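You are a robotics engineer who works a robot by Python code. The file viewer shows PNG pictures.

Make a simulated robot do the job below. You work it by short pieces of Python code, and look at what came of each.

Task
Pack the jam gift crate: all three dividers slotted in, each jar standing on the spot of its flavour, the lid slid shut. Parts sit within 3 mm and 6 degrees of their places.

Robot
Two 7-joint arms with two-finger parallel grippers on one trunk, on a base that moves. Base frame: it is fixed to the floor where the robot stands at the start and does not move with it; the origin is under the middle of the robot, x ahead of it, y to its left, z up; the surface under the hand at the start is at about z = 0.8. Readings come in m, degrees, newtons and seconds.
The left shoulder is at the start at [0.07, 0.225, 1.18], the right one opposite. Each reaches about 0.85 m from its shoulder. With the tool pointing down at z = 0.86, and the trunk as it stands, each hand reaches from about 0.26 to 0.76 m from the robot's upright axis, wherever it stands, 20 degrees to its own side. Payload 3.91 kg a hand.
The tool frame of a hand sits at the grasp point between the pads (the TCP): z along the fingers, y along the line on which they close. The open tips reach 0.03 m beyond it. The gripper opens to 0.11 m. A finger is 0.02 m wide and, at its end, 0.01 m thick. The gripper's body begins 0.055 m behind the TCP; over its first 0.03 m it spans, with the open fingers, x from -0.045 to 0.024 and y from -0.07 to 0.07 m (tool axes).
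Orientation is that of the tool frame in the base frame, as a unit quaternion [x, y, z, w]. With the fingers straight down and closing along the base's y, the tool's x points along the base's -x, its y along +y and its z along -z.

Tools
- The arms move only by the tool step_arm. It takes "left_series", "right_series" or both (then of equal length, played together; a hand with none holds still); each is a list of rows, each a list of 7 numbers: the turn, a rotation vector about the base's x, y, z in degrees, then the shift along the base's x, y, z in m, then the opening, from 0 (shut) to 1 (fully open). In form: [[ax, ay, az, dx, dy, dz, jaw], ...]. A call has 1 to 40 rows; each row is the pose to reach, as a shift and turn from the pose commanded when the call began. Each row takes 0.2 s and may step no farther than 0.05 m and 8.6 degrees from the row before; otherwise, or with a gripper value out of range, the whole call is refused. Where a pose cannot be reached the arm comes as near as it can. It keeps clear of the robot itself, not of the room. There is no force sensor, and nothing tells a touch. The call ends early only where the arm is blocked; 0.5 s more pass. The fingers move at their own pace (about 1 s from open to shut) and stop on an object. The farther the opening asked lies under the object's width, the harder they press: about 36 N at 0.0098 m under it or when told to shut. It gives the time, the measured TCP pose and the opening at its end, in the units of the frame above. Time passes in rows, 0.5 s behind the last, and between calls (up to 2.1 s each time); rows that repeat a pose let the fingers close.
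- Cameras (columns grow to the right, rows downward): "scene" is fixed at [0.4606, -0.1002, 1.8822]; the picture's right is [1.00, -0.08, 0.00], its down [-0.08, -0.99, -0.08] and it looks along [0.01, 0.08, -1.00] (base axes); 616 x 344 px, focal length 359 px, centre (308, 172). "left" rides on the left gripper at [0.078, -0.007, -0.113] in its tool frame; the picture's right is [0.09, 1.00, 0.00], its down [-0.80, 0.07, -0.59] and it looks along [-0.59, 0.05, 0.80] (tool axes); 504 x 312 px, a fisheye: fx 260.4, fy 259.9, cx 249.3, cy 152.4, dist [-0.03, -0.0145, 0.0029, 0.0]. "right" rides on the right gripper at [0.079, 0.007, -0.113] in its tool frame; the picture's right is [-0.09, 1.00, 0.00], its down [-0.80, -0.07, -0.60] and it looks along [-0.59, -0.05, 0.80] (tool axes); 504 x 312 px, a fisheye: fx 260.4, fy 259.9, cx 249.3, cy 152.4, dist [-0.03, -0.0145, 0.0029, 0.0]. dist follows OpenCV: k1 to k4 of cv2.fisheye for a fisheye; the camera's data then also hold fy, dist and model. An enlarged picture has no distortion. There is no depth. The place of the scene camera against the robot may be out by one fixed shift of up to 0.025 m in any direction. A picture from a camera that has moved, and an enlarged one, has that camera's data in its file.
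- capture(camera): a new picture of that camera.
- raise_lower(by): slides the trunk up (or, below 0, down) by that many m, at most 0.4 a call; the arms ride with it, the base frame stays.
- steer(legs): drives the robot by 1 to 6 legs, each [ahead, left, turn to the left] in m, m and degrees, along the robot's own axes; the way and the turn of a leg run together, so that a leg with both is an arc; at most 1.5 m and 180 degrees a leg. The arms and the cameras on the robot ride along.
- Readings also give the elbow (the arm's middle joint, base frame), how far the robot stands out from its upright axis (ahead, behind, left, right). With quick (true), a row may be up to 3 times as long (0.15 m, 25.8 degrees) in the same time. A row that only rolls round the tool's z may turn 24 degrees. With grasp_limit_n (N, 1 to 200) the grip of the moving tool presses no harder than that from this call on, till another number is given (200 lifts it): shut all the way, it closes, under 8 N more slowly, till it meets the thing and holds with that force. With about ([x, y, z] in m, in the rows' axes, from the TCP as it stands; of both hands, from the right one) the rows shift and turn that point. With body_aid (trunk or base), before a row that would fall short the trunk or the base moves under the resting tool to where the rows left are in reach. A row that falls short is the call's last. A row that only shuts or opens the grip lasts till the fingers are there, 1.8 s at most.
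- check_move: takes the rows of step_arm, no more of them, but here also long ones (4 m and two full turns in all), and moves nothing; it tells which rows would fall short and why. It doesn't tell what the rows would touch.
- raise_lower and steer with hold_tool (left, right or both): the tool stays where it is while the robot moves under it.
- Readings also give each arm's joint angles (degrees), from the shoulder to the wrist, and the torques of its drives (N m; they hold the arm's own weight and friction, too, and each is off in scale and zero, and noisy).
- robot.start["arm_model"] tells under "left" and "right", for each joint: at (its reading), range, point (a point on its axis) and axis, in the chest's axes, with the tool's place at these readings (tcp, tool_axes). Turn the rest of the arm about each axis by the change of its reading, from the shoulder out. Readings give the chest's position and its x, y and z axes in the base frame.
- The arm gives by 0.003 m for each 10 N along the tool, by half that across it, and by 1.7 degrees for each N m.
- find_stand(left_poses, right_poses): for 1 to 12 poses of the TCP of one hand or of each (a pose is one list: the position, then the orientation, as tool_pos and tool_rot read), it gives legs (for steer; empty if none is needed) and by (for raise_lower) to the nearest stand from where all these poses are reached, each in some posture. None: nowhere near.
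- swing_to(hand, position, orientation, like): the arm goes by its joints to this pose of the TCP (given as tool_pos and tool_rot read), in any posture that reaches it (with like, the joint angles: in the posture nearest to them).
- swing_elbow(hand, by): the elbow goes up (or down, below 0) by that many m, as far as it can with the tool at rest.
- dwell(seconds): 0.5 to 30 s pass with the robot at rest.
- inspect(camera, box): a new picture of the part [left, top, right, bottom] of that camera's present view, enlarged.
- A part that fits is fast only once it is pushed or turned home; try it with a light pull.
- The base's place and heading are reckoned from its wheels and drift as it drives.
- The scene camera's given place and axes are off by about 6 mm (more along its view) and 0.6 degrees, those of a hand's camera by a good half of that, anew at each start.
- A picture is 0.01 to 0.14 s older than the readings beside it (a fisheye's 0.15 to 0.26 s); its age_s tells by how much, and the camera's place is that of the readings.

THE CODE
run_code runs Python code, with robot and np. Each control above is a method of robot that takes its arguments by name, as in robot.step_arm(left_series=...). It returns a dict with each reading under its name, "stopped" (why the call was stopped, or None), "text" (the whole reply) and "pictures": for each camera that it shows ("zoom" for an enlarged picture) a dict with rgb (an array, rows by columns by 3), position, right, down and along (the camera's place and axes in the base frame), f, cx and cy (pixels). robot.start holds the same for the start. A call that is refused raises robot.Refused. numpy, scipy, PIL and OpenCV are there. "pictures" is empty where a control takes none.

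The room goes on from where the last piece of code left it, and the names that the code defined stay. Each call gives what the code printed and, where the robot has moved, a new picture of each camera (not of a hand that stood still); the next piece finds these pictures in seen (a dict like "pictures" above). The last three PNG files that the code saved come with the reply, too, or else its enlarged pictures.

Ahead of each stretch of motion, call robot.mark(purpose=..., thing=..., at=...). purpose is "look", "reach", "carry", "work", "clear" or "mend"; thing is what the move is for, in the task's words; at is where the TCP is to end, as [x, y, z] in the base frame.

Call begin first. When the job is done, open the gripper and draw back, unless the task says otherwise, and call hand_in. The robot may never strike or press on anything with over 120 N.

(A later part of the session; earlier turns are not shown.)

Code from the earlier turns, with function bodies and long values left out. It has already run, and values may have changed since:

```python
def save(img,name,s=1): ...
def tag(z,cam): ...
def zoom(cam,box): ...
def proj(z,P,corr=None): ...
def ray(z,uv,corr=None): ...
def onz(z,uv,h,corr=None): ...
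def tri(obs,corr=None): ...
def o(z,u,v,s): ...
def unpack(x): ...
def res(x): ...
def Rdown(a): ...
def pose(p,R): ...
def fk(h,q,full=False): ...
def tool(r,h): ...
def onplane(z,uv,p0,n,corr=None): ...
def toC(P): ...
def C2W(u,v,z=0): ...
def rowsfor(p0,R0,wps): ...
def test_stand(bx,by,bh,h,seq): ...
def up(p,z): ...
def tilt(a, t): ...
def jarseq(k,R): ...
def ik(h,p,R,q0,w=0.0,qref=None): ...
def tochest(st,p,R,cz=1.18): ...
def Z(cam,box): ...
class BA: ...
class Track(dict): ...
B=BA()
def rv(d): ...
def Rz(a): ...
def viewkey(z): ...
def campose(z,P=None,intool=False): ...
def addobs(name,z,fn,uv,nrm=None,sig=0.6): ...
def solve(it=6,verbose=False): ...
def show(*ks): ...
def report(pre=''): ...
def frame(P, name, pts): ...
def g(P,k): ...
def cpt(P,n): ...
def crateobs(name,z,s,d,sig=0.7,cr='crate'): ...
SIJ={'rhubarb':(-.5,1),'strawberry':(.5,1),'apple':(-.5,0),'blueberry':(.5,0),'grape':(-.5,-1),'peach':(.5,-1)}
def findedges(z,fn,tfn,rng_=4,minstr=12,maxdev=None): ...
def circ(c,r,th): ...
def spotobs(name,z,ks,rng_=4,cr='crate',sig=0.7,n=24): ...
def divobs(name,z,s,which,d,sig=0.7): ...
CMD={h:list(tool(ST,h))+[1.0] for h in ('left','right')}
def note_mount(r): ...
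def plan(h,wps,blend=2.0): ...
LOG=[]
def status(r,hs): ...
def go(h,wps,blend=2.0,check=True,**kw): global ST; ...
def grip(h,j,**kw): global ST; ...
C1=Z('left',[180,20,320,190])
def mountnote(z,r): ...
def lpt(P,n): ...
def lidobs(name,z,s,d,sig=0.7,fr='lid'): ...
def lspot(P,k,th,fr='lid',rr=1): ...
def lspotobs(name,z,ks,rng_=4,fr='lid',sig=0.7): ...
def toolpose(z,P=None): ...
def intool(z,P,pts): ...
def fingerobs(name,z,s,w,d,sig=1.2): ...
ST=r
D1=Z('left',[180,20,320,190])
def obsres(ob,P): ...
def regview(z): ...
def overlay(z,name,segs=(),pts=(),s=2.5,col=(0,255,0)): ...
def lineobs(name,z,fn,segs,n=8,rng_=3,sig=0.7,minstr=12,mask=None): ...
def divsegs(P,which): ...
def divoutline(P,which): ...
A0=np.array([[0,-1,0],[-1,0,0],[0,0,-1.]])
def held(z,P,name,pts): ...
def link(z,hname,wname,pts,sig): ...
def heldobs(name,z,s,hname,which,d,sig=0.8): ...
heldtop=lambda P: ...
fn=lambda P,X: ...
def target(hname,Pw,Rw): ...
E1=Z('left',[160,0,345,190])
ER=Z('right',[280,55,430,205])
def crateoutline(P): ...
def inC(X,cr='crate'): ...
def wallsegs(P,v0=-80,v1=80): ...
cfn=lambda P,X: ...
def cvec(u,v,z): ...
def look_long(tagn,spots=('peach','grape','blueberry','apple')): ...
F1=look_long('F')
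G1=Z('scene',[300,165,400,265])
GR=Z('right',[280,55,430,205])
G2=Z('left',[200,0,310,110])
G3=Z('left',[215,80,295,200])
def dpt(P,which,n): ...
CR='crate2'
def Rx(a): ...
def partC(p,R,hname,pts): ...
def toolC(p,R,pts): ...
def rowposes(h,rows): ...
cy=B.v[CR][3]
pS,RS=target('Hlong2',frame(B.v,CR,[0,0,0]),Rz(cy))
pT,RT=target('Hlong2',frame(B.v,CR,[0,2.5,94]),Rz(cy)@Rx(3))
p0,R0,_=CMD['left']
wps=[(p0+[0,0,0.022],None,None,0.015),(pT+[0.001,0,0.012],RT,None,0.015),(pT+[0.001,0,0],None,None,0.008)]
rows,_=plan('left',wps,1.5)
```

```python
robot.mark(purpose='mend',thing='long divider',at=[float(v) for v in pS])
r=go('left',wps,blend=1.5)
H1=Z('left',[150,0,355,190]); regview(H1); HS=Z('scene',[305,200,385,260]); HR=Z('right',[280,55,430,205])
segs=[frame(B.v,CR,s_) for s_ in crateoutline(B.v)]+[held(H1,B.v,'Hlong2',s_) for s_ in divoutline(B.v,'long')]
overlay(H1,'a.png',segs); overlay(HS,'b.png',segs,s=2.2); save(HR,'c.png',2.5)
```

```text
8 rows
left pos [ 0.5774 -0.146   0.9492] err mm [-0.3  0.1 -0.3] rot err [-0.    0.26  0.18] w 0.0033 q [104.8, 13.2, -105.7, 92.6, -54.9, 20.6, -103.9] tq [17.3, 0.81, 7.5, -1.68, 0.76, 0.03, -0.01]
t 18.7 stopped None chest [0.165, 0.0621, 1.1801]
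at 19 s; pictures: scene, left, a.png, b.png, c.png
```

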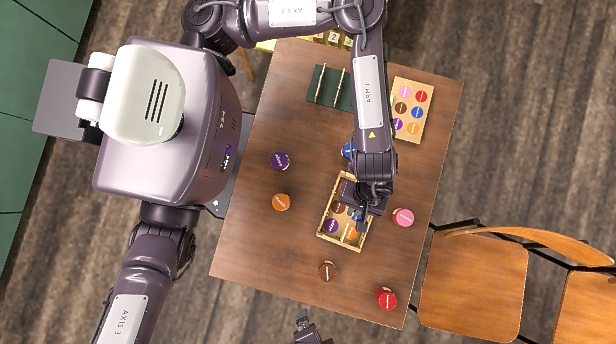

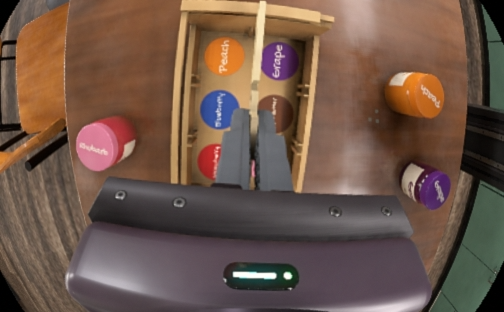

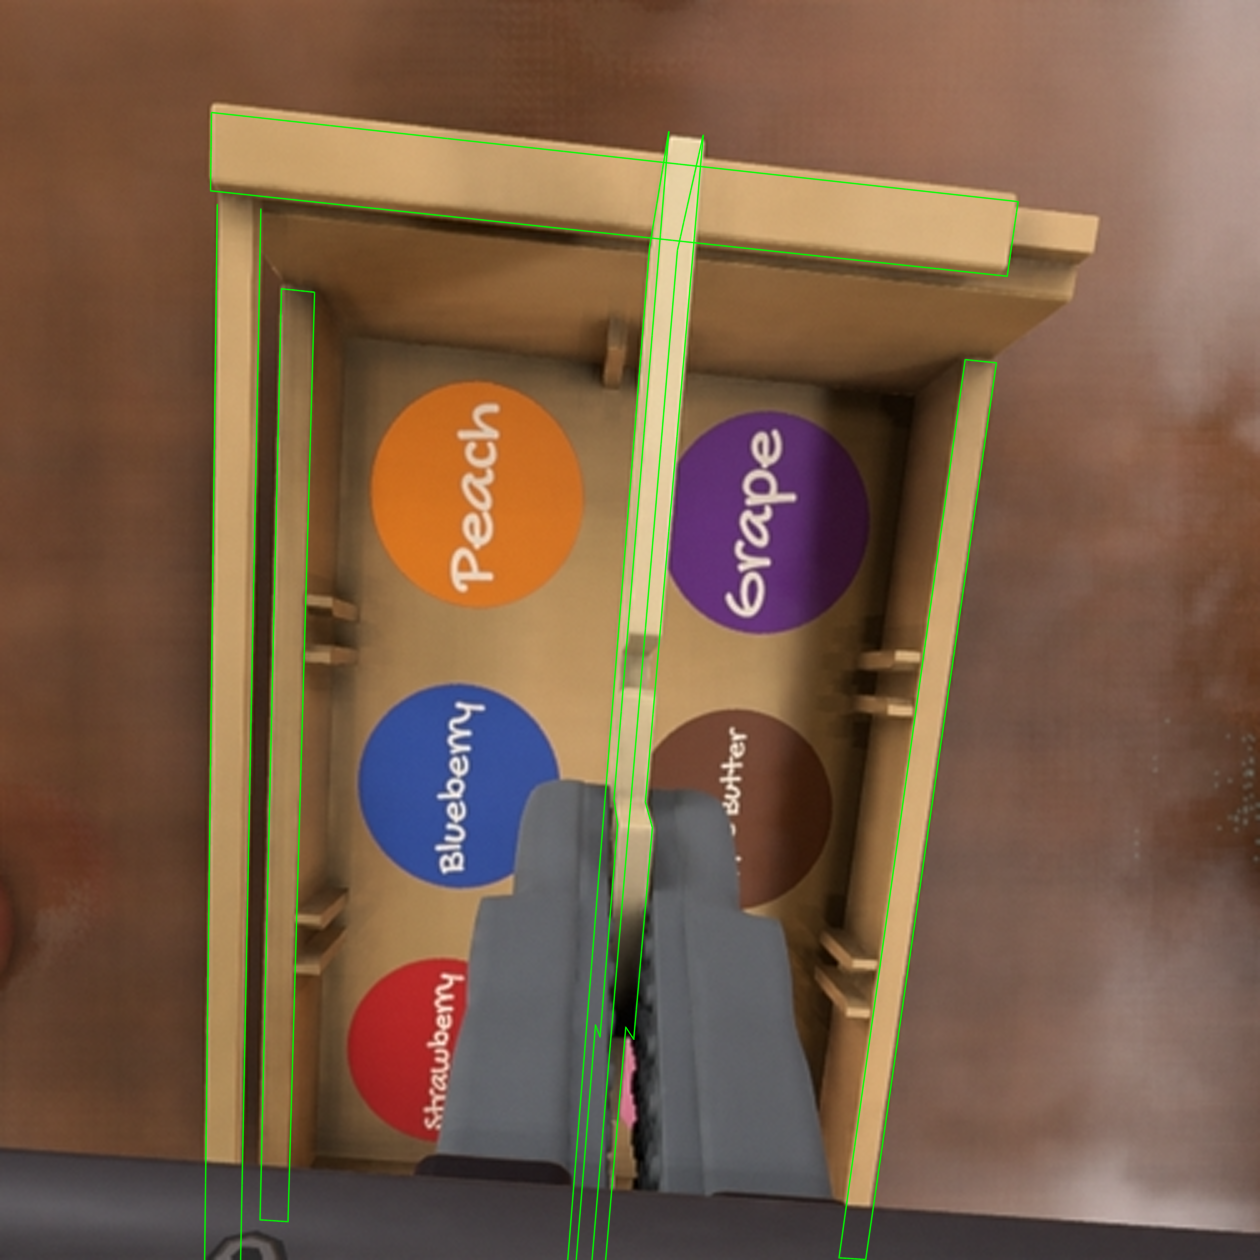

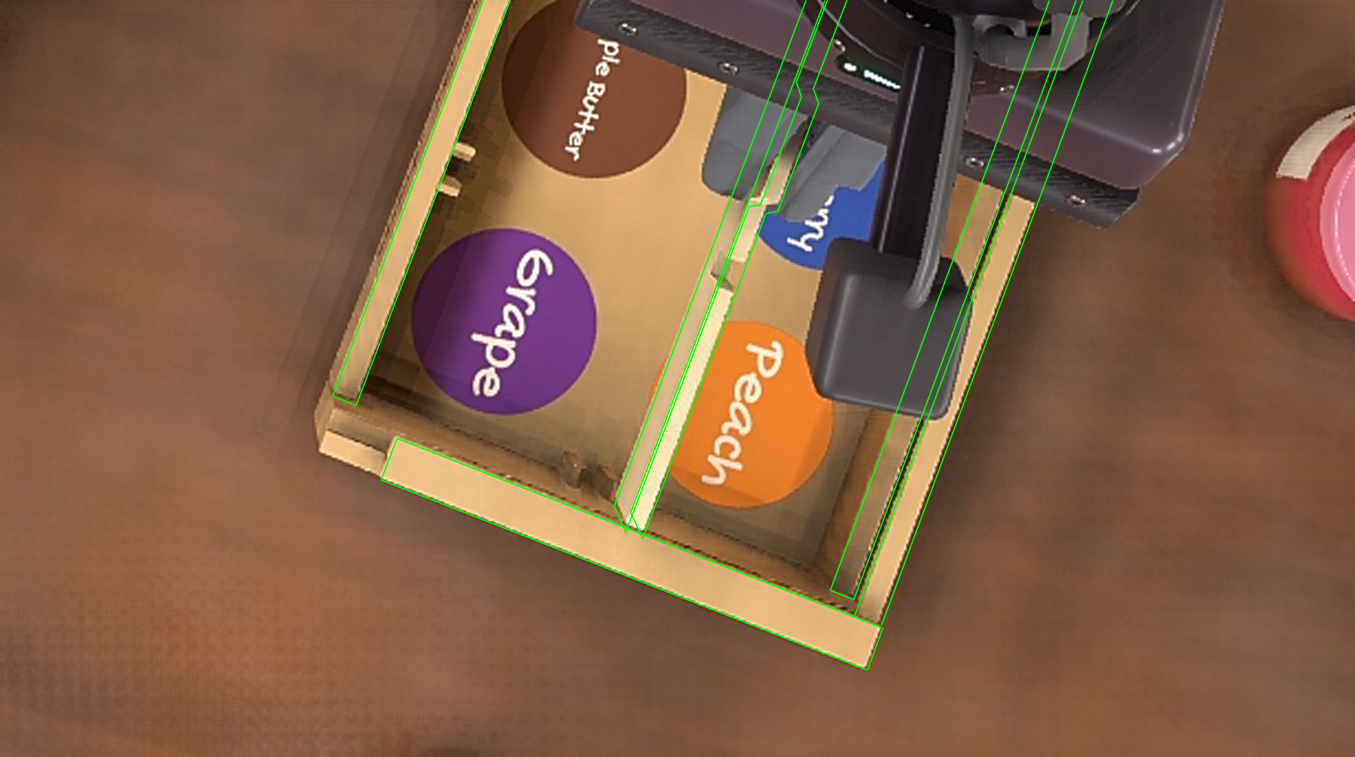

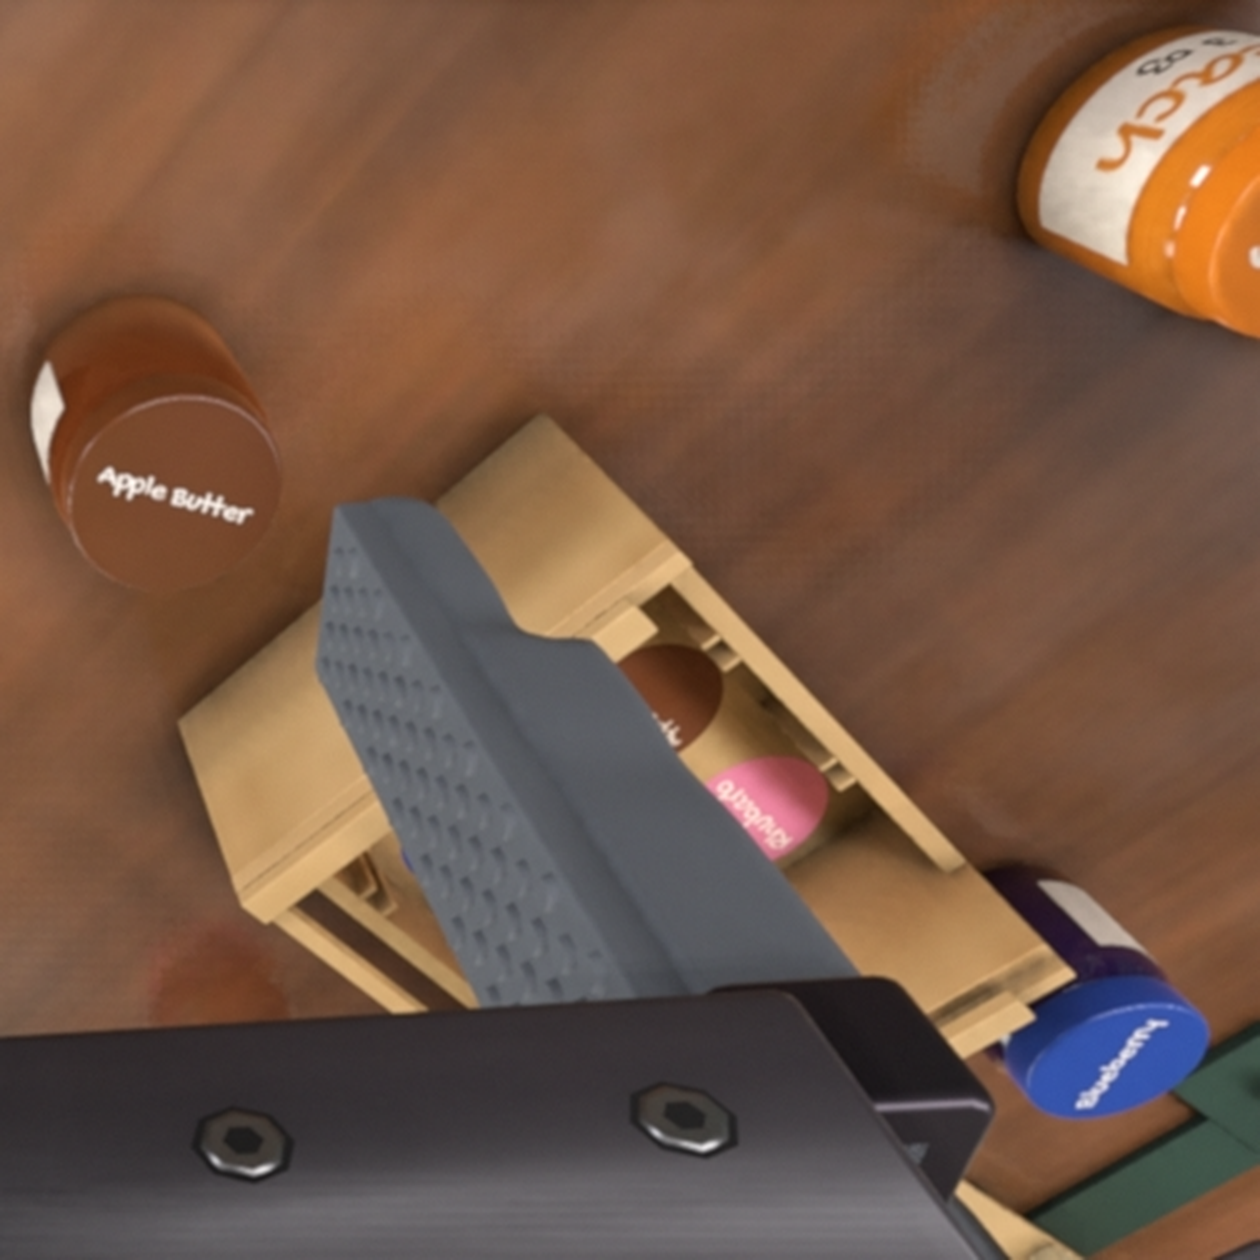

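```python
HS2=Z('scene',[325,210,365,252]); save(HS2,'a.png',2.2)
H2=Z('left',[225,0,305,80]); save(H2,'b.png',2)
```

```text
at 19 s; pictures: a.png, b.png
```

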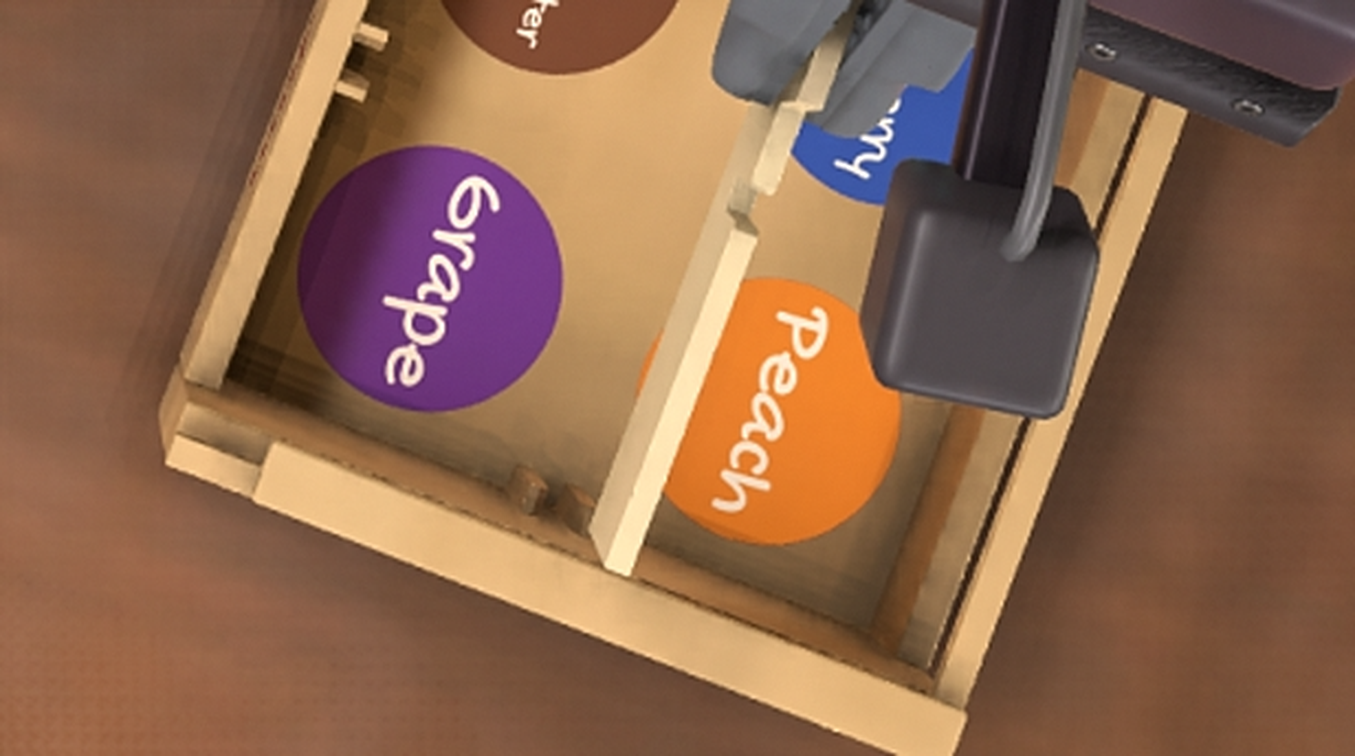

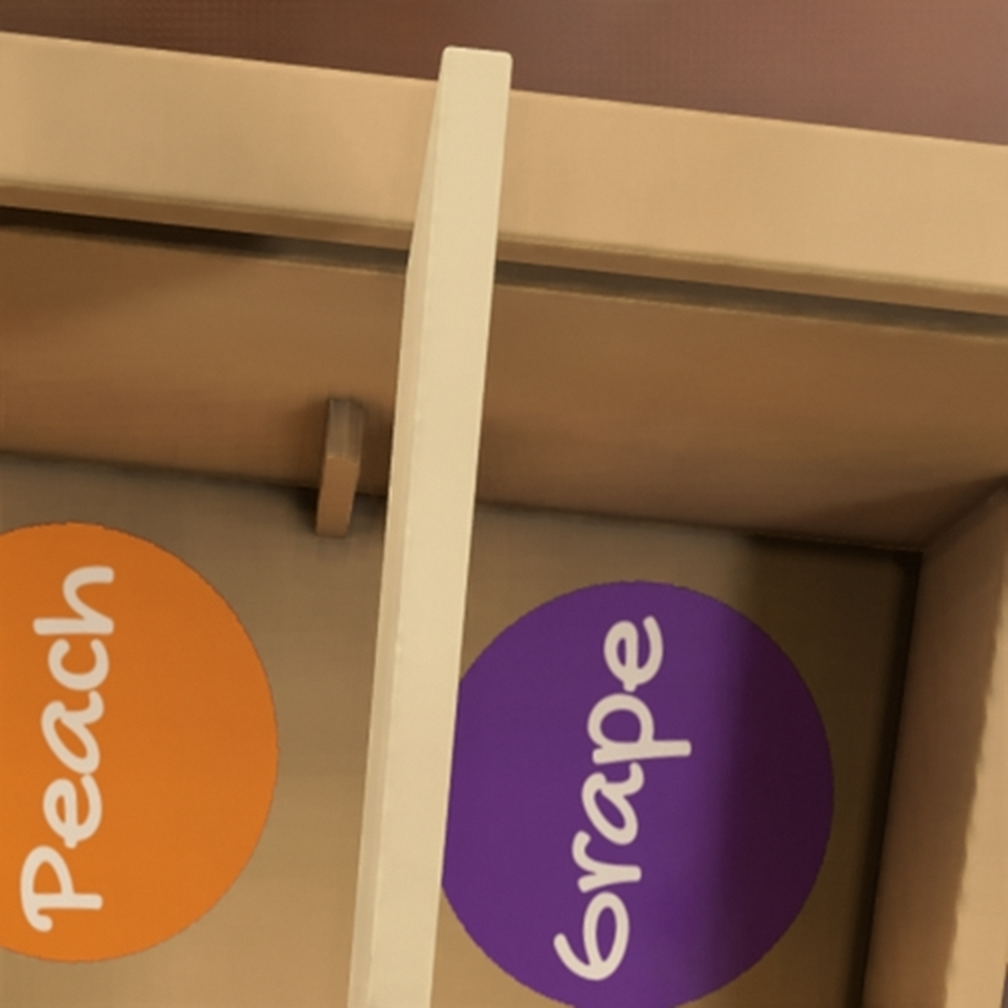

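```python
def newcrate(name,prev,sig=(2,2,5,1)):
    B.add(name,B.v[prev].copy(),list(sig)); B.obs['z'+name]=(None,lambda P:P[name][2:3]-P['crate'][2:3],None,None,0.1)
newcrate('crate3','crate2'); CR='crate3'
crateobs('cH1',H1,2.5,dict(Rcap_fo=(212,103),Rcap_no=(1019,195),Rcap_ni=(1009,272),Rcap_fi=(210,187),Rtop_no=(1100,216),Rtop_ni=(1094,254),Rled_ni=(1072,301),Rwall_no=(996,362),Rwall_ni=(966,359)),0.8,cr=CR)
crateobs('cHS',HS2,2.2,dict(Rcap_no=(252,499),Rcap_ni=(273,441),Rcap_fi=(968,714),Rtop_no=(165,462)),0.7,cr=CR)
del B.obs['h2a']
heldobs('h3a',H2,2,'Hlong2','long',dict(topRf=(444,46),topRn=(513,53),botRf=(408,268)),1.2)
heldobs('h3b',H1,2.5,'Hlong2','long',dict(sloRf=(628,632),sloRn=(659,635),sliRf=(623,687),sliRn=(655,690)),1.0)
d=dict(topRn=(607,567),topRf=(630,575),botRn=(589,528),sloRn=(734,229),sloRf=(757,237),sliRn=(751,186),sliRf=(773,195),tabRn=(800,101),tabRf=(822,111))
addobs('h3s',HS2,lambda P,d=d:held(H1,P,'Hlong2',[dpt(P,'long',k) for k in d]),np.array(list(d.values()))/2.2,None,0.7)
solve(3)
for rep in (4,2):
    spotobs('sH',H1,['peach','grape','blueberry','apple','strawberry'],rep,cr=CR); spotobs('sHS',HS2,['grape','peach'],rep,cr=CR); solve(3)
lineobs('wH',H1,lambda P,X:frame(P,CR,X),lambda P:wallsegs(P,-70,50),rng_=2); solve(4)
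show('crate2',CR,'Hlong','Hlong2',viewkey(H1),'Ll','bi','c_left'); report('sH'); report('h3'); report('cH')
print(inC(held(H1,B.v,'Hlong2',[[0,-87,0],[0,-87,34],[0,0,0],[0,87,0],[0,87,34]]),CR))
print('old hover',inC(held(E1,B.v,'Hlong',[[0,-87,0],[0,87,0]]),'crate'))
print(toolpose(H1)[0]-CMD['left'][0])
```

```text
crate2 [ 574.24 -151.25  804.78  -25.43] +- [0.29 0.3  0.81 0.08]
crate3 [ 574.16 -150.62  804.78  -25.58] +- [0.25 0.24 0.81 0.07]
Hlong [-1.58  0.23 52.9   0.05 -0.2  -0.05] +- [0.26 0.16 0.83 0.17 0.1  0.09]
Hlong2 [-16.76   0.2   47.63  -0.13 -25.41  -0.11] +- [0.24 0.17 0.94 0.17 0.23 0.11]
n_left_0.5715_-0.1763_1.0838 [ 0.13  1.05  0.51  0.03  0.04 -0.02] +- [0.26 0.3  0.25 0.06 0.05 0.06]
Ll [86.67] +- [0.14]
bi [87.99] +- [0.09]
c_left [-1.07 -0.85 -5.61  0.19 -0.3  -0.18] +- [0.16 0.46 0.63 0.04 0.04 0.05]
sHpeach 24 rms 0.19 max 0.36
sHgrape 21 rms 0.26 max 0.84
sHblueberry 20 rms 0.15 max 0.29
sHapple 16 rms 0.20 max 0.35
sHstrawberry 13 rms 0.11 max 0.32
sHSgrape 24 rms 0.27 max 0.47
sHSpeach 17 rms 0.52 max 1.37
h3a 6 rms 0.72 max 1.15
h3b 8 rms 0.69 max 1.29
h3s 18 rms 0.48 max 0.92
cH1 18 rms 0.74 max 1.63
cHS 8 rms 0.44 max 0.69
[[  0.4601 -82.7126  90.4742]
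 [  0.7951 -84.5519 124.4228]
 [  0.0778   4.1589  95.1846]
 [ -0.3045  91.0305  99.8949]
 [  0.0304  89.1912 133.8434]]
old hover [[  0.0131 -88.7458  89.4706]
 [ -0.3332  85.2539  89.4814]]
[-0.      0.0013  0.0009]
at 19 s; pictures: none, as the robot has not moved
```

```python
def partpose(z,hname):
    X=held(z,B.v,hname,[[0,0,0],[1000,0,0],[0,1000,0],[0,0,1000]]); return X[0],(X[1:]-X[0]).T
def mover(h,z,hname):
    pc,Rc=partpose(z,hname); p0,R0=CMD[h][0].copy(),CMD[h][1].copy()
    def f(uvz,Rl=np.eye(3)):
        Pd=frame(B.v,CR,uvz); D=Rz(B.v[CR][3])@Rl@Rc.T; return Pd+D@(p0-pc),D@R0
    return f
mv=mover('left',H1,'Hlong2')
wps=[(*mv([0,2.0,83.5],Rx(3.1)),None,0.006),(*mv([0,-0.8,80],Rx(3.1)),None,0.003,1.2),(*mv([0,-0.8,69],Rx(2.5)),None,0.005)]
robot.mark(purpose='carry',thing='long divider',at=[float(v) for v in mv([0,0,0])[0]])
r=go('left',wps,blend=0.8)
def look(tagn,hname,which,spots,box=(150,0,355,190),vr=(-60,50),h='left',rngs=(7,2)):
    z=Z(h,box); regview(z)
    for rep in rngs:
        spotobs('s'+tagn,z,spots,rep,cr=CR); solve(2)
    if vr: lineobs('w'+tagn,z,lambda P,X,c=CR:frame(P,c,X),lambda P:wallsegs(P,*vr),rng_=2); solve(2)
    overlay(z,'a.png',[frame(B.v,CR,s_) for s_ in crateoutline(B.v)]+[held(z,B.v,hname,s_) for s_ in divoutline(B.v,which)])
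    L=g(B.v,'Ll' if which=='long' else 'Ls')
    print(np.round(inC(held(z,B.v,hname,[[0,-L,0],[0,0,0],[0,L,0],[0,0,50]]),CR),2)); show(viewkey(z),CR); report('s'+tagn)
    return z
newcrate('crate4','crate3',(0.5,0.5,5,.2)); CR='crate4'
I1=look('I','Hlong2','long',['peach','grape','blueberry','apple'])
IS=Z('scene',[325,210,365,252]); overlay(IS,'b.png',[frame(B.v,'crate3',s_) for s_ in crateoutline(B.v)]+[held(I1,B.v,'Hlong2',s_) for s_ in divoutline(B.v,'long')],s=2.2)
```

```text
7 rows
left pos [ 0.5739 -0.1488  0.9243] err mm [-1.4  1.   1. ] rot err [ 0.2  -0.06 -0.02] w 0.0033 q [102.1, 12.5, -107.2, 92.3, -52.5, 17.5, -105.0] tq [16.9, 0.72, 7.41, -1.24, 0.89, -0.01, -0.01]
t 20.6 stopped None chest [0.1649, 0.0623, 1.1801]
[[  0.02 -86.37  64.48]
 [  0.34   0.22  68.84]
 [  0.66  86.8   73.2 ]
 [  0.04  -2.3  118.77]]
n_left_0.5675_-0.1785_1.0567 [-0.09  0.72  1.27  0.04  0.04  0.01] +- [0.26 0.36 0.24 0.07 0.07 0.06]
crate4 [ 574.01 -151.23  804.83  -25.59] +- [0.25 0.36 0.76 0.08]
sIpeach 24 rms 0.20 max 0.42
sIgrape 24 rms 0.40 max 1.41
sIblueberry 17 rms 0.19 max 0.38
sIapple 18 rms 0.57 max 1.62
at 21 s; pictures: scene, left, a.png, b.png
```

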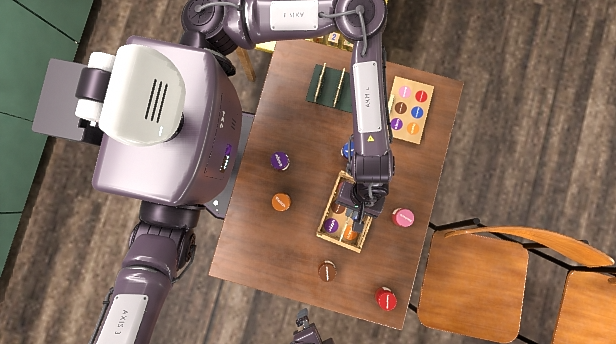

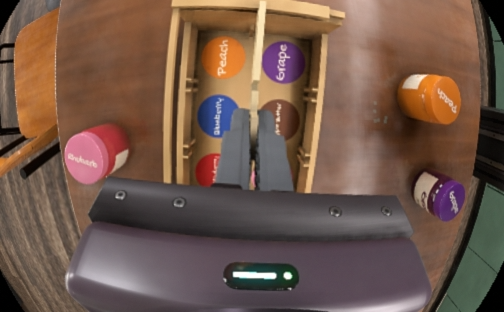

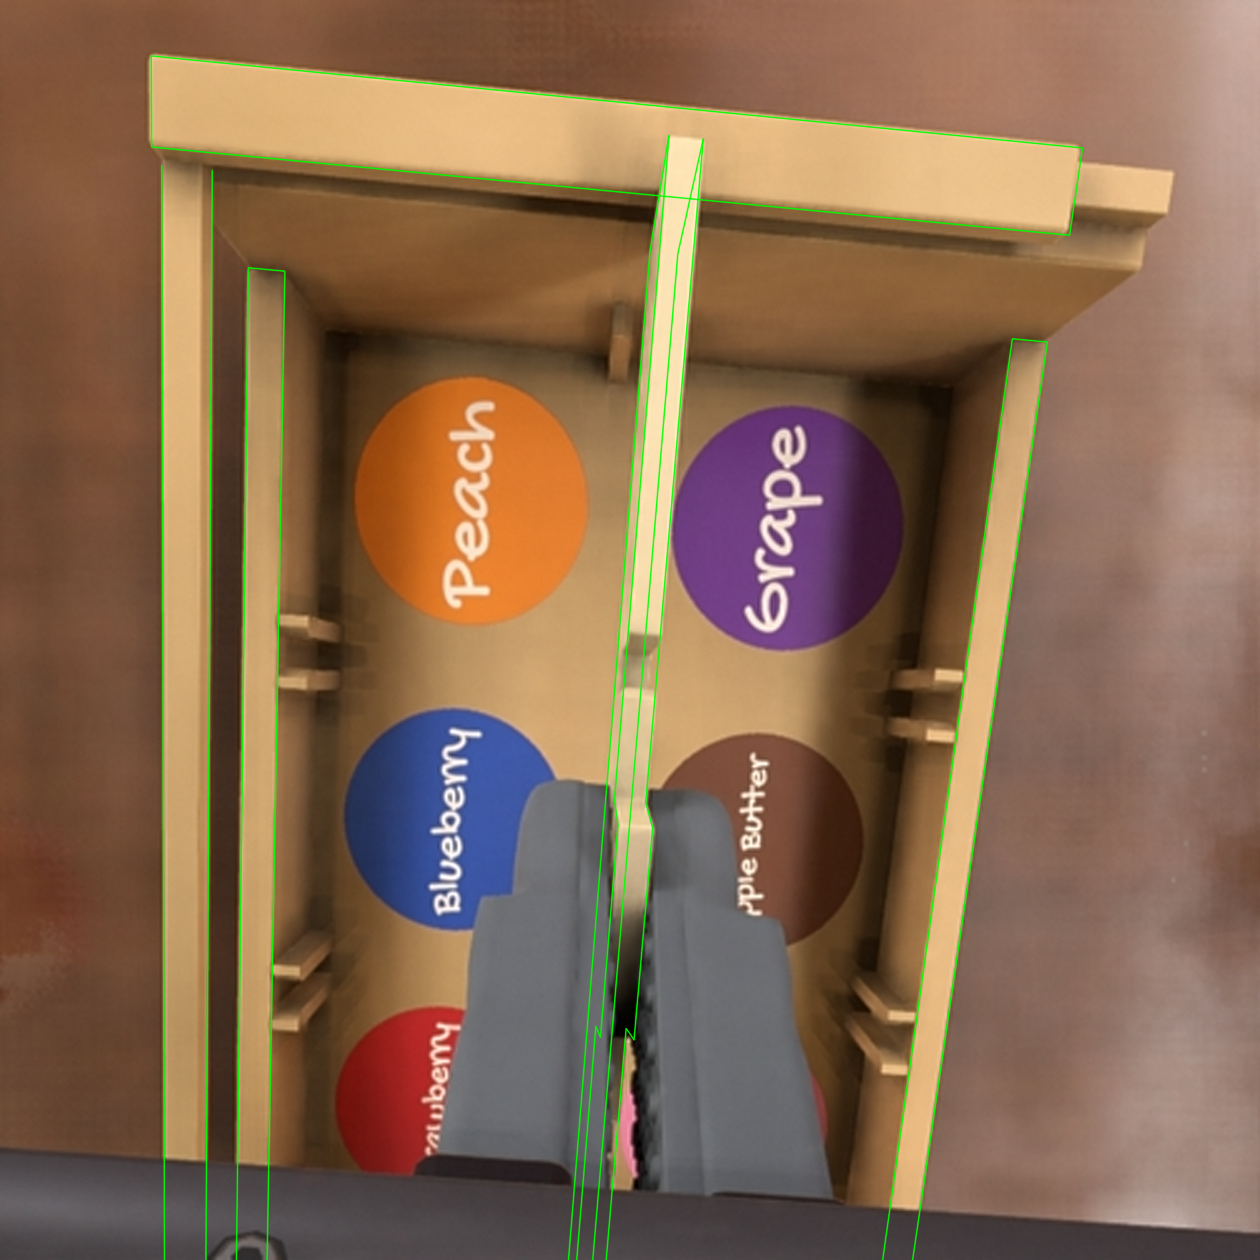

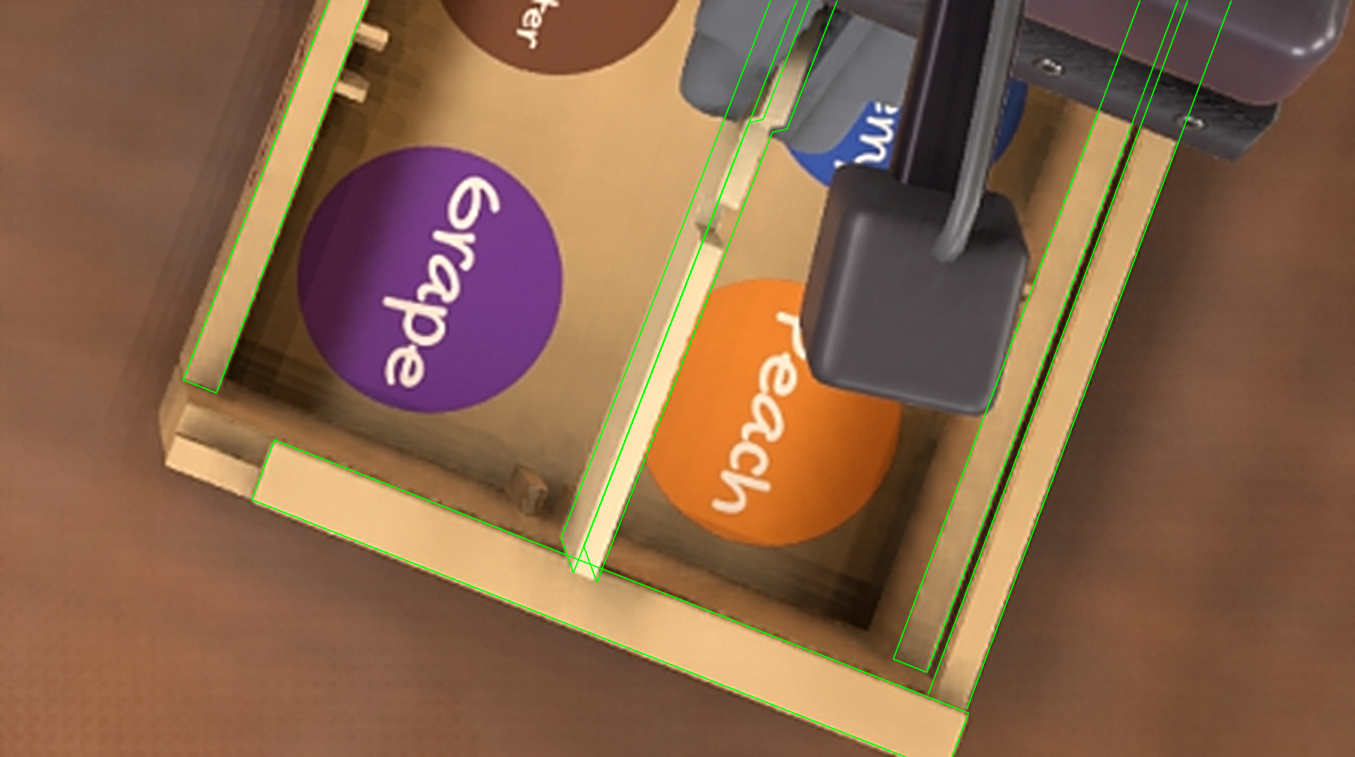

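```python
mv=mover('left',I1,'Hlong2')
wps=[(*mv([0,0,58],Rx(0.3)),None,0.008),(*mv([0,0,36]),None,0.012),(*mv([0,0,20]),None,0.007),(*mv([0,0,2]),None,0.009)]
r=go('left',wps,blend=1.0)
J1=look('J','Hlong2','long',['peach','grape','blueberry','apple'],box=(130,0,375,190))
JS=Z('scene',[325,210,365,252]); overlay(JS,'b.png',[frame(B.v,'crate3',s_) for s_ in crateoutline(B.v)]+[held(J1,B.v,'Hlong2',s_) for s_ in divoutline(B.v,'long')],s=2.2)
```

```text
9 rows
left pos [ 0.5743 -0.1457  0.8555] err mm [-1.9  2.1 -0.8] rot err [-0.05 -0.09 -0.02] w 0.0033 q [95.4, 12.9, -112.4, 90.4, -44.2, 13.6, -108.4] tq [17.8, 0.18, 7.65, -0.04, 0.87, 0.03, 0.05]
t 22.9 stopped None chest [0.1652, 0.0617, 1.1782]
[[  0.01 -87.12   1.52]
 [ -0.07  -0.44   1.23]
 [ -0.16  86.23   0.94]
 [ -0.32  -0.28  51.23]]
n_left_0.5702_-0.1692_0.9918 [ 1.05 -0.34 -0.27 -0.04 -0.02  0.  ] +- [0.22 0.3  0.22 0.07 0.07 0.06]
crate4 [ 573.83 -151.23  805.    -25.59] +- [0.23 0.32 0.72 0.07]
sJpeach 24 rms 0.25 max 0.51
sJgrape 24 rms 0.19 max 0.30
sJblueberry 17 rms 0.18 max 0.37
sJapple 15 rms 0.29 max 0.44
at 23 s; pictures: scene, left, a.png, b.png
```

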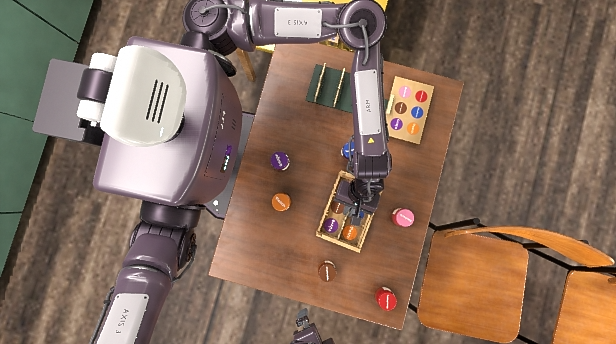

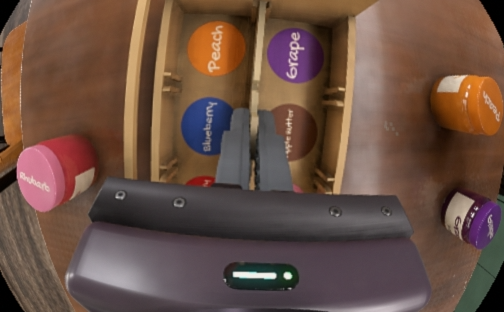

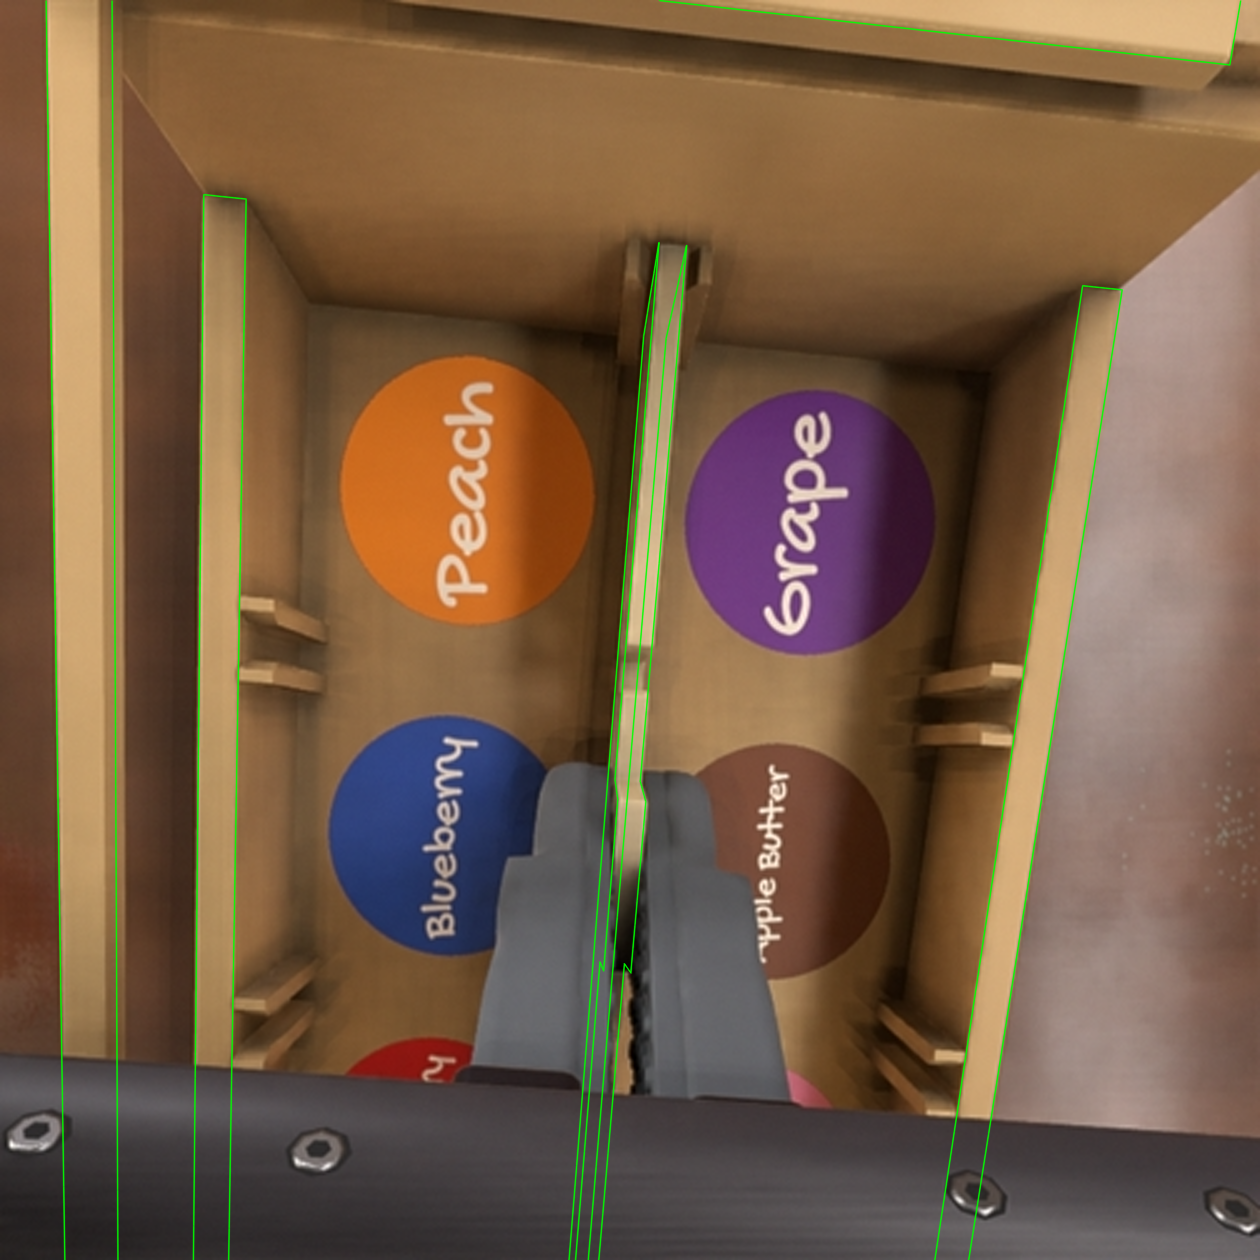

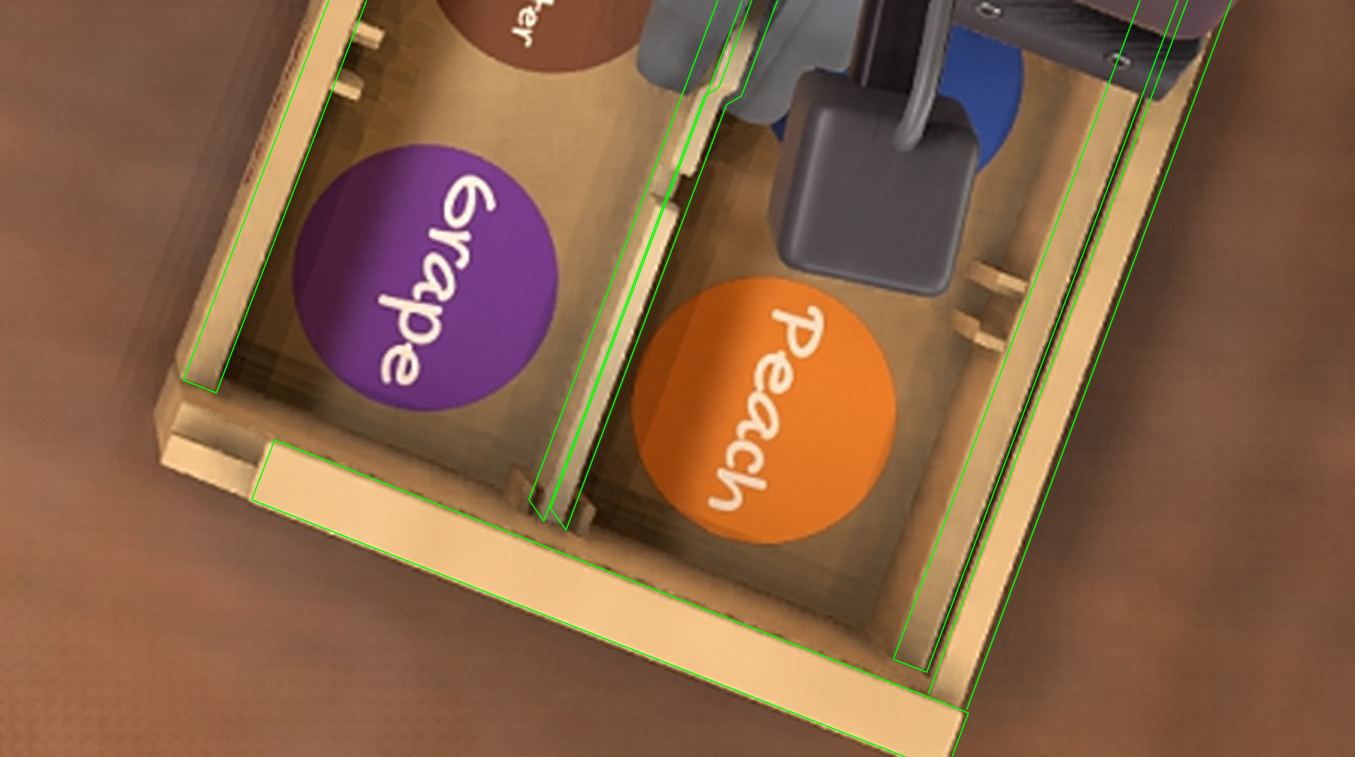

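```python
newcrate('crate5','crate4',(1.5,1.5,5,.5)); CR='crate5'
for rep in (3,2):
    spotobs('sJ',J1,['peach','grape','blueberry','apple'],rep,cr=CR); spotobs('sJS',JS,['grape','peach'],rep+2,cr=CR); lineobs('wJ',J1,lambda P,X:frame(P,'crate5',X),lambda P:wallsegs(P,-60,40),rng_=2); solve(3)
show(CR,'s2','s1','fz','th','c_left')
robot.mark(purpose='work',thing='long divider',at=[float(v) for v in CMD['left'][0]-[0,0,0.003]])
r=go('left',[(CMD['left'][0]-[0,0,0.003],None,None,0.003)],blend=1.0)
K1=Z('left',[130,0,375,190]); regview(K1)
for rep in (5,2): spotobs('sK',K1,['peach','grape','blueberry','apple'],rep,cr=CR); solve(2)
print(np.round(inC(held(K1,B.v,'Hlong2',[[0,-86.7,0],[0,0,0],[0,86.7,0],[0,0,50]]),CR),2))
overlay(K1,'a.png',[held(K1,B.v,'Hlong2',s_) for s_ in divoutline(B.v,'long')],s=2)
```

```text
crate5 [ 573.69 -150.53  805.27  -25.67] +- [0.22 0.23 0.68 0.07]
s2 [577.17 221.04 805.59 -19.67] +- [0.28 0.33 0.76 0.08]
s1 [520.67 241.37 805.58 -19.7 ] +- [0.29 0.35 0.76 0.08]
fz [28.06] +- [0.62]
th [49.47] +- [0.22]
c_left [-1.13 -0.41 -6.25  0.19 -0.28 -0.18] +- [0.16 0.39 0.54 0.04 0.04 0.05]
3 rows
left pos [ 0.575  -0.1474  0.8551] err mm [-1.2  0.4  1.8] rot err [ 0.09 -0.26  0.11] w 0.0033 q [95.4, 12.7, -112.5, 90.3, -44.3, 13.5, -108.4] tq [16.03, -0.42, 6.04, -0.54, 0.48, -0.01, 0.04]
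t 23.9 stopped None chest [0.1648, 0.0619, 1.1783]
[[ -0.17 -87.16   0.99]
 [ -0.23  -0.46   1.05]
 [ -0.3   86.24   1.1 ]
 [ -0.54  -0.49  51.05]]
at 24 s; pictures: scene, a.png
```

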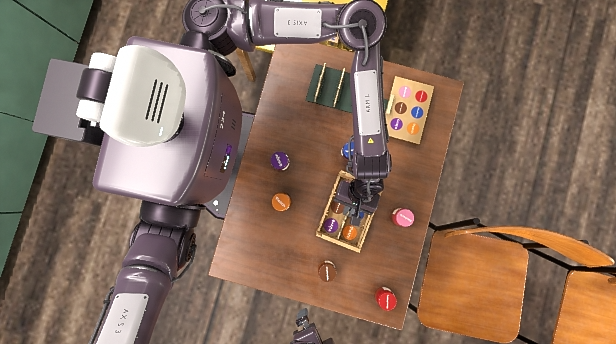

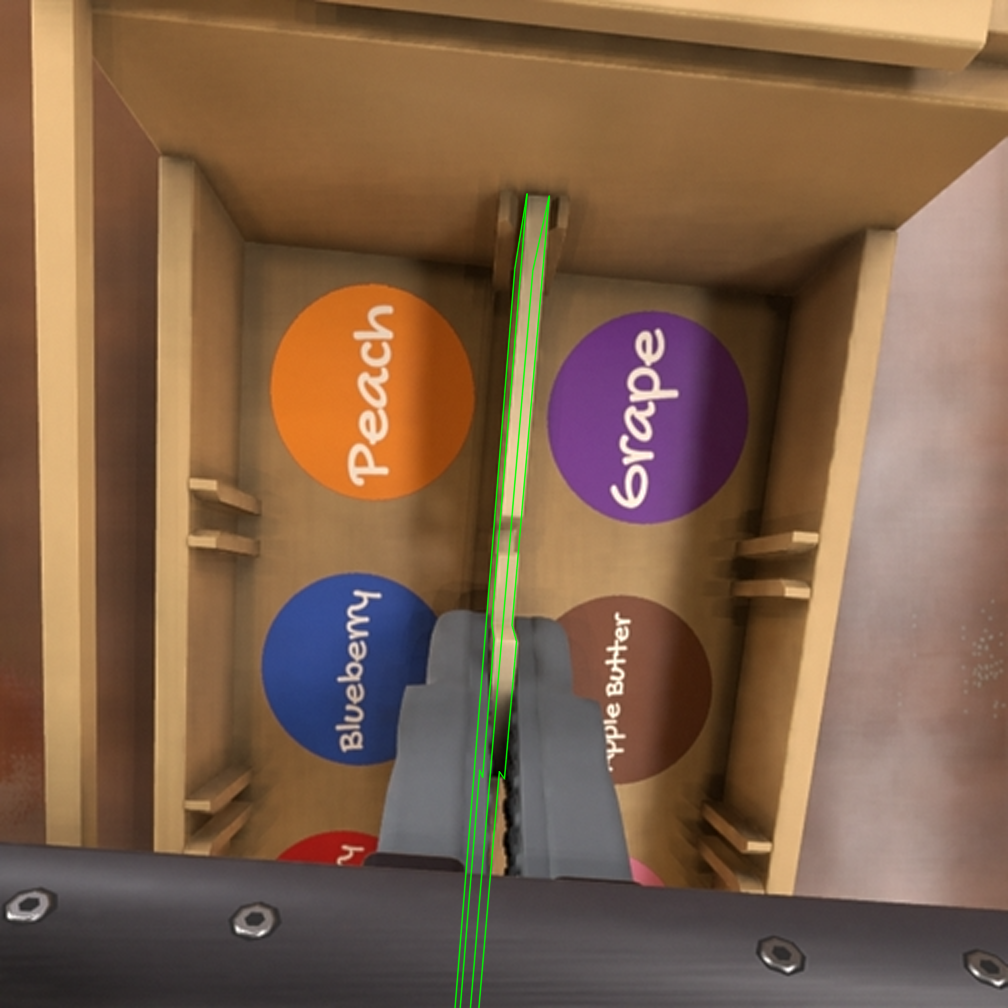

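```python
robot.mark(purpose='clear',thing='long divider',at=[float(v) for v in CMD['left'][0]+[0,0,0.08]])
r=grip('left',0.25)
q=B.v['s2']; p0=CMD['left'][0]
ph=np.array([q[0]/1000+0.0012,q[1]/1000-0.0005,0.905])
robot.mark(purpose='reach',thing='short divider',at=[float(ph[0]),float(ph[1]),0.871])
r=go('left',[(p0+[0,0,0.05],None,None,0.025),(p0+[0,0.005,0.10],Rdown(154.5)@rv([0,14,0]),None,0.035),([0.578,0.0,0.975],Rdown(157),None,0.045),(ph+[0,-0.01,0.04],Rdown(180+q[3]),None,0.045),(ph,None,None,0.025)])
L1=Z('left',[180,0,330,190]); L2=Z('left',[290,20,420,175]); L3=Z('left',[0,0,140,170]); regview(L1)
LS=Z('scene',[300,165,400,265])
overlay(L1,'a.png',[frame(B.v,'s2',s_) for s_ in divoutline(B.v,'s2')]); save(LS,'b.png',2.2)
```

```text
left pos [ 0.5745 -0.1455  0.8528] err mm [-1.7  2.3 -0.5] rot err [0.04 0.23 0.01] w 0.0272 q [95.0, 12.9, -112.5, 90.1, -44.1, 13.8, -108.6] tq [17.4, 0.52, 7.63, -0.23, 0.92, 0.08, -0.01]
t 24.9 stopped None chest [0.1652, 0.0618, 1.1782]
16 rows
left pos [0.5773 0.2206 0.9033] err mm [-1.1  0.  -1.7] rot err [0.12 0.23 0.21] w 0.0272 q [122.2, 64.8, -129.0, 130.0, -74.5, 4.2, -122.5] tq [11.04, -3.86, 5.91, 0.09, 0.02, 0.09, -0.02]
t 29.3 stopped None chest [0.1639, 0.063, 1.1796]
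at 29 s; pictures: scene, left, a.png, b.png
```

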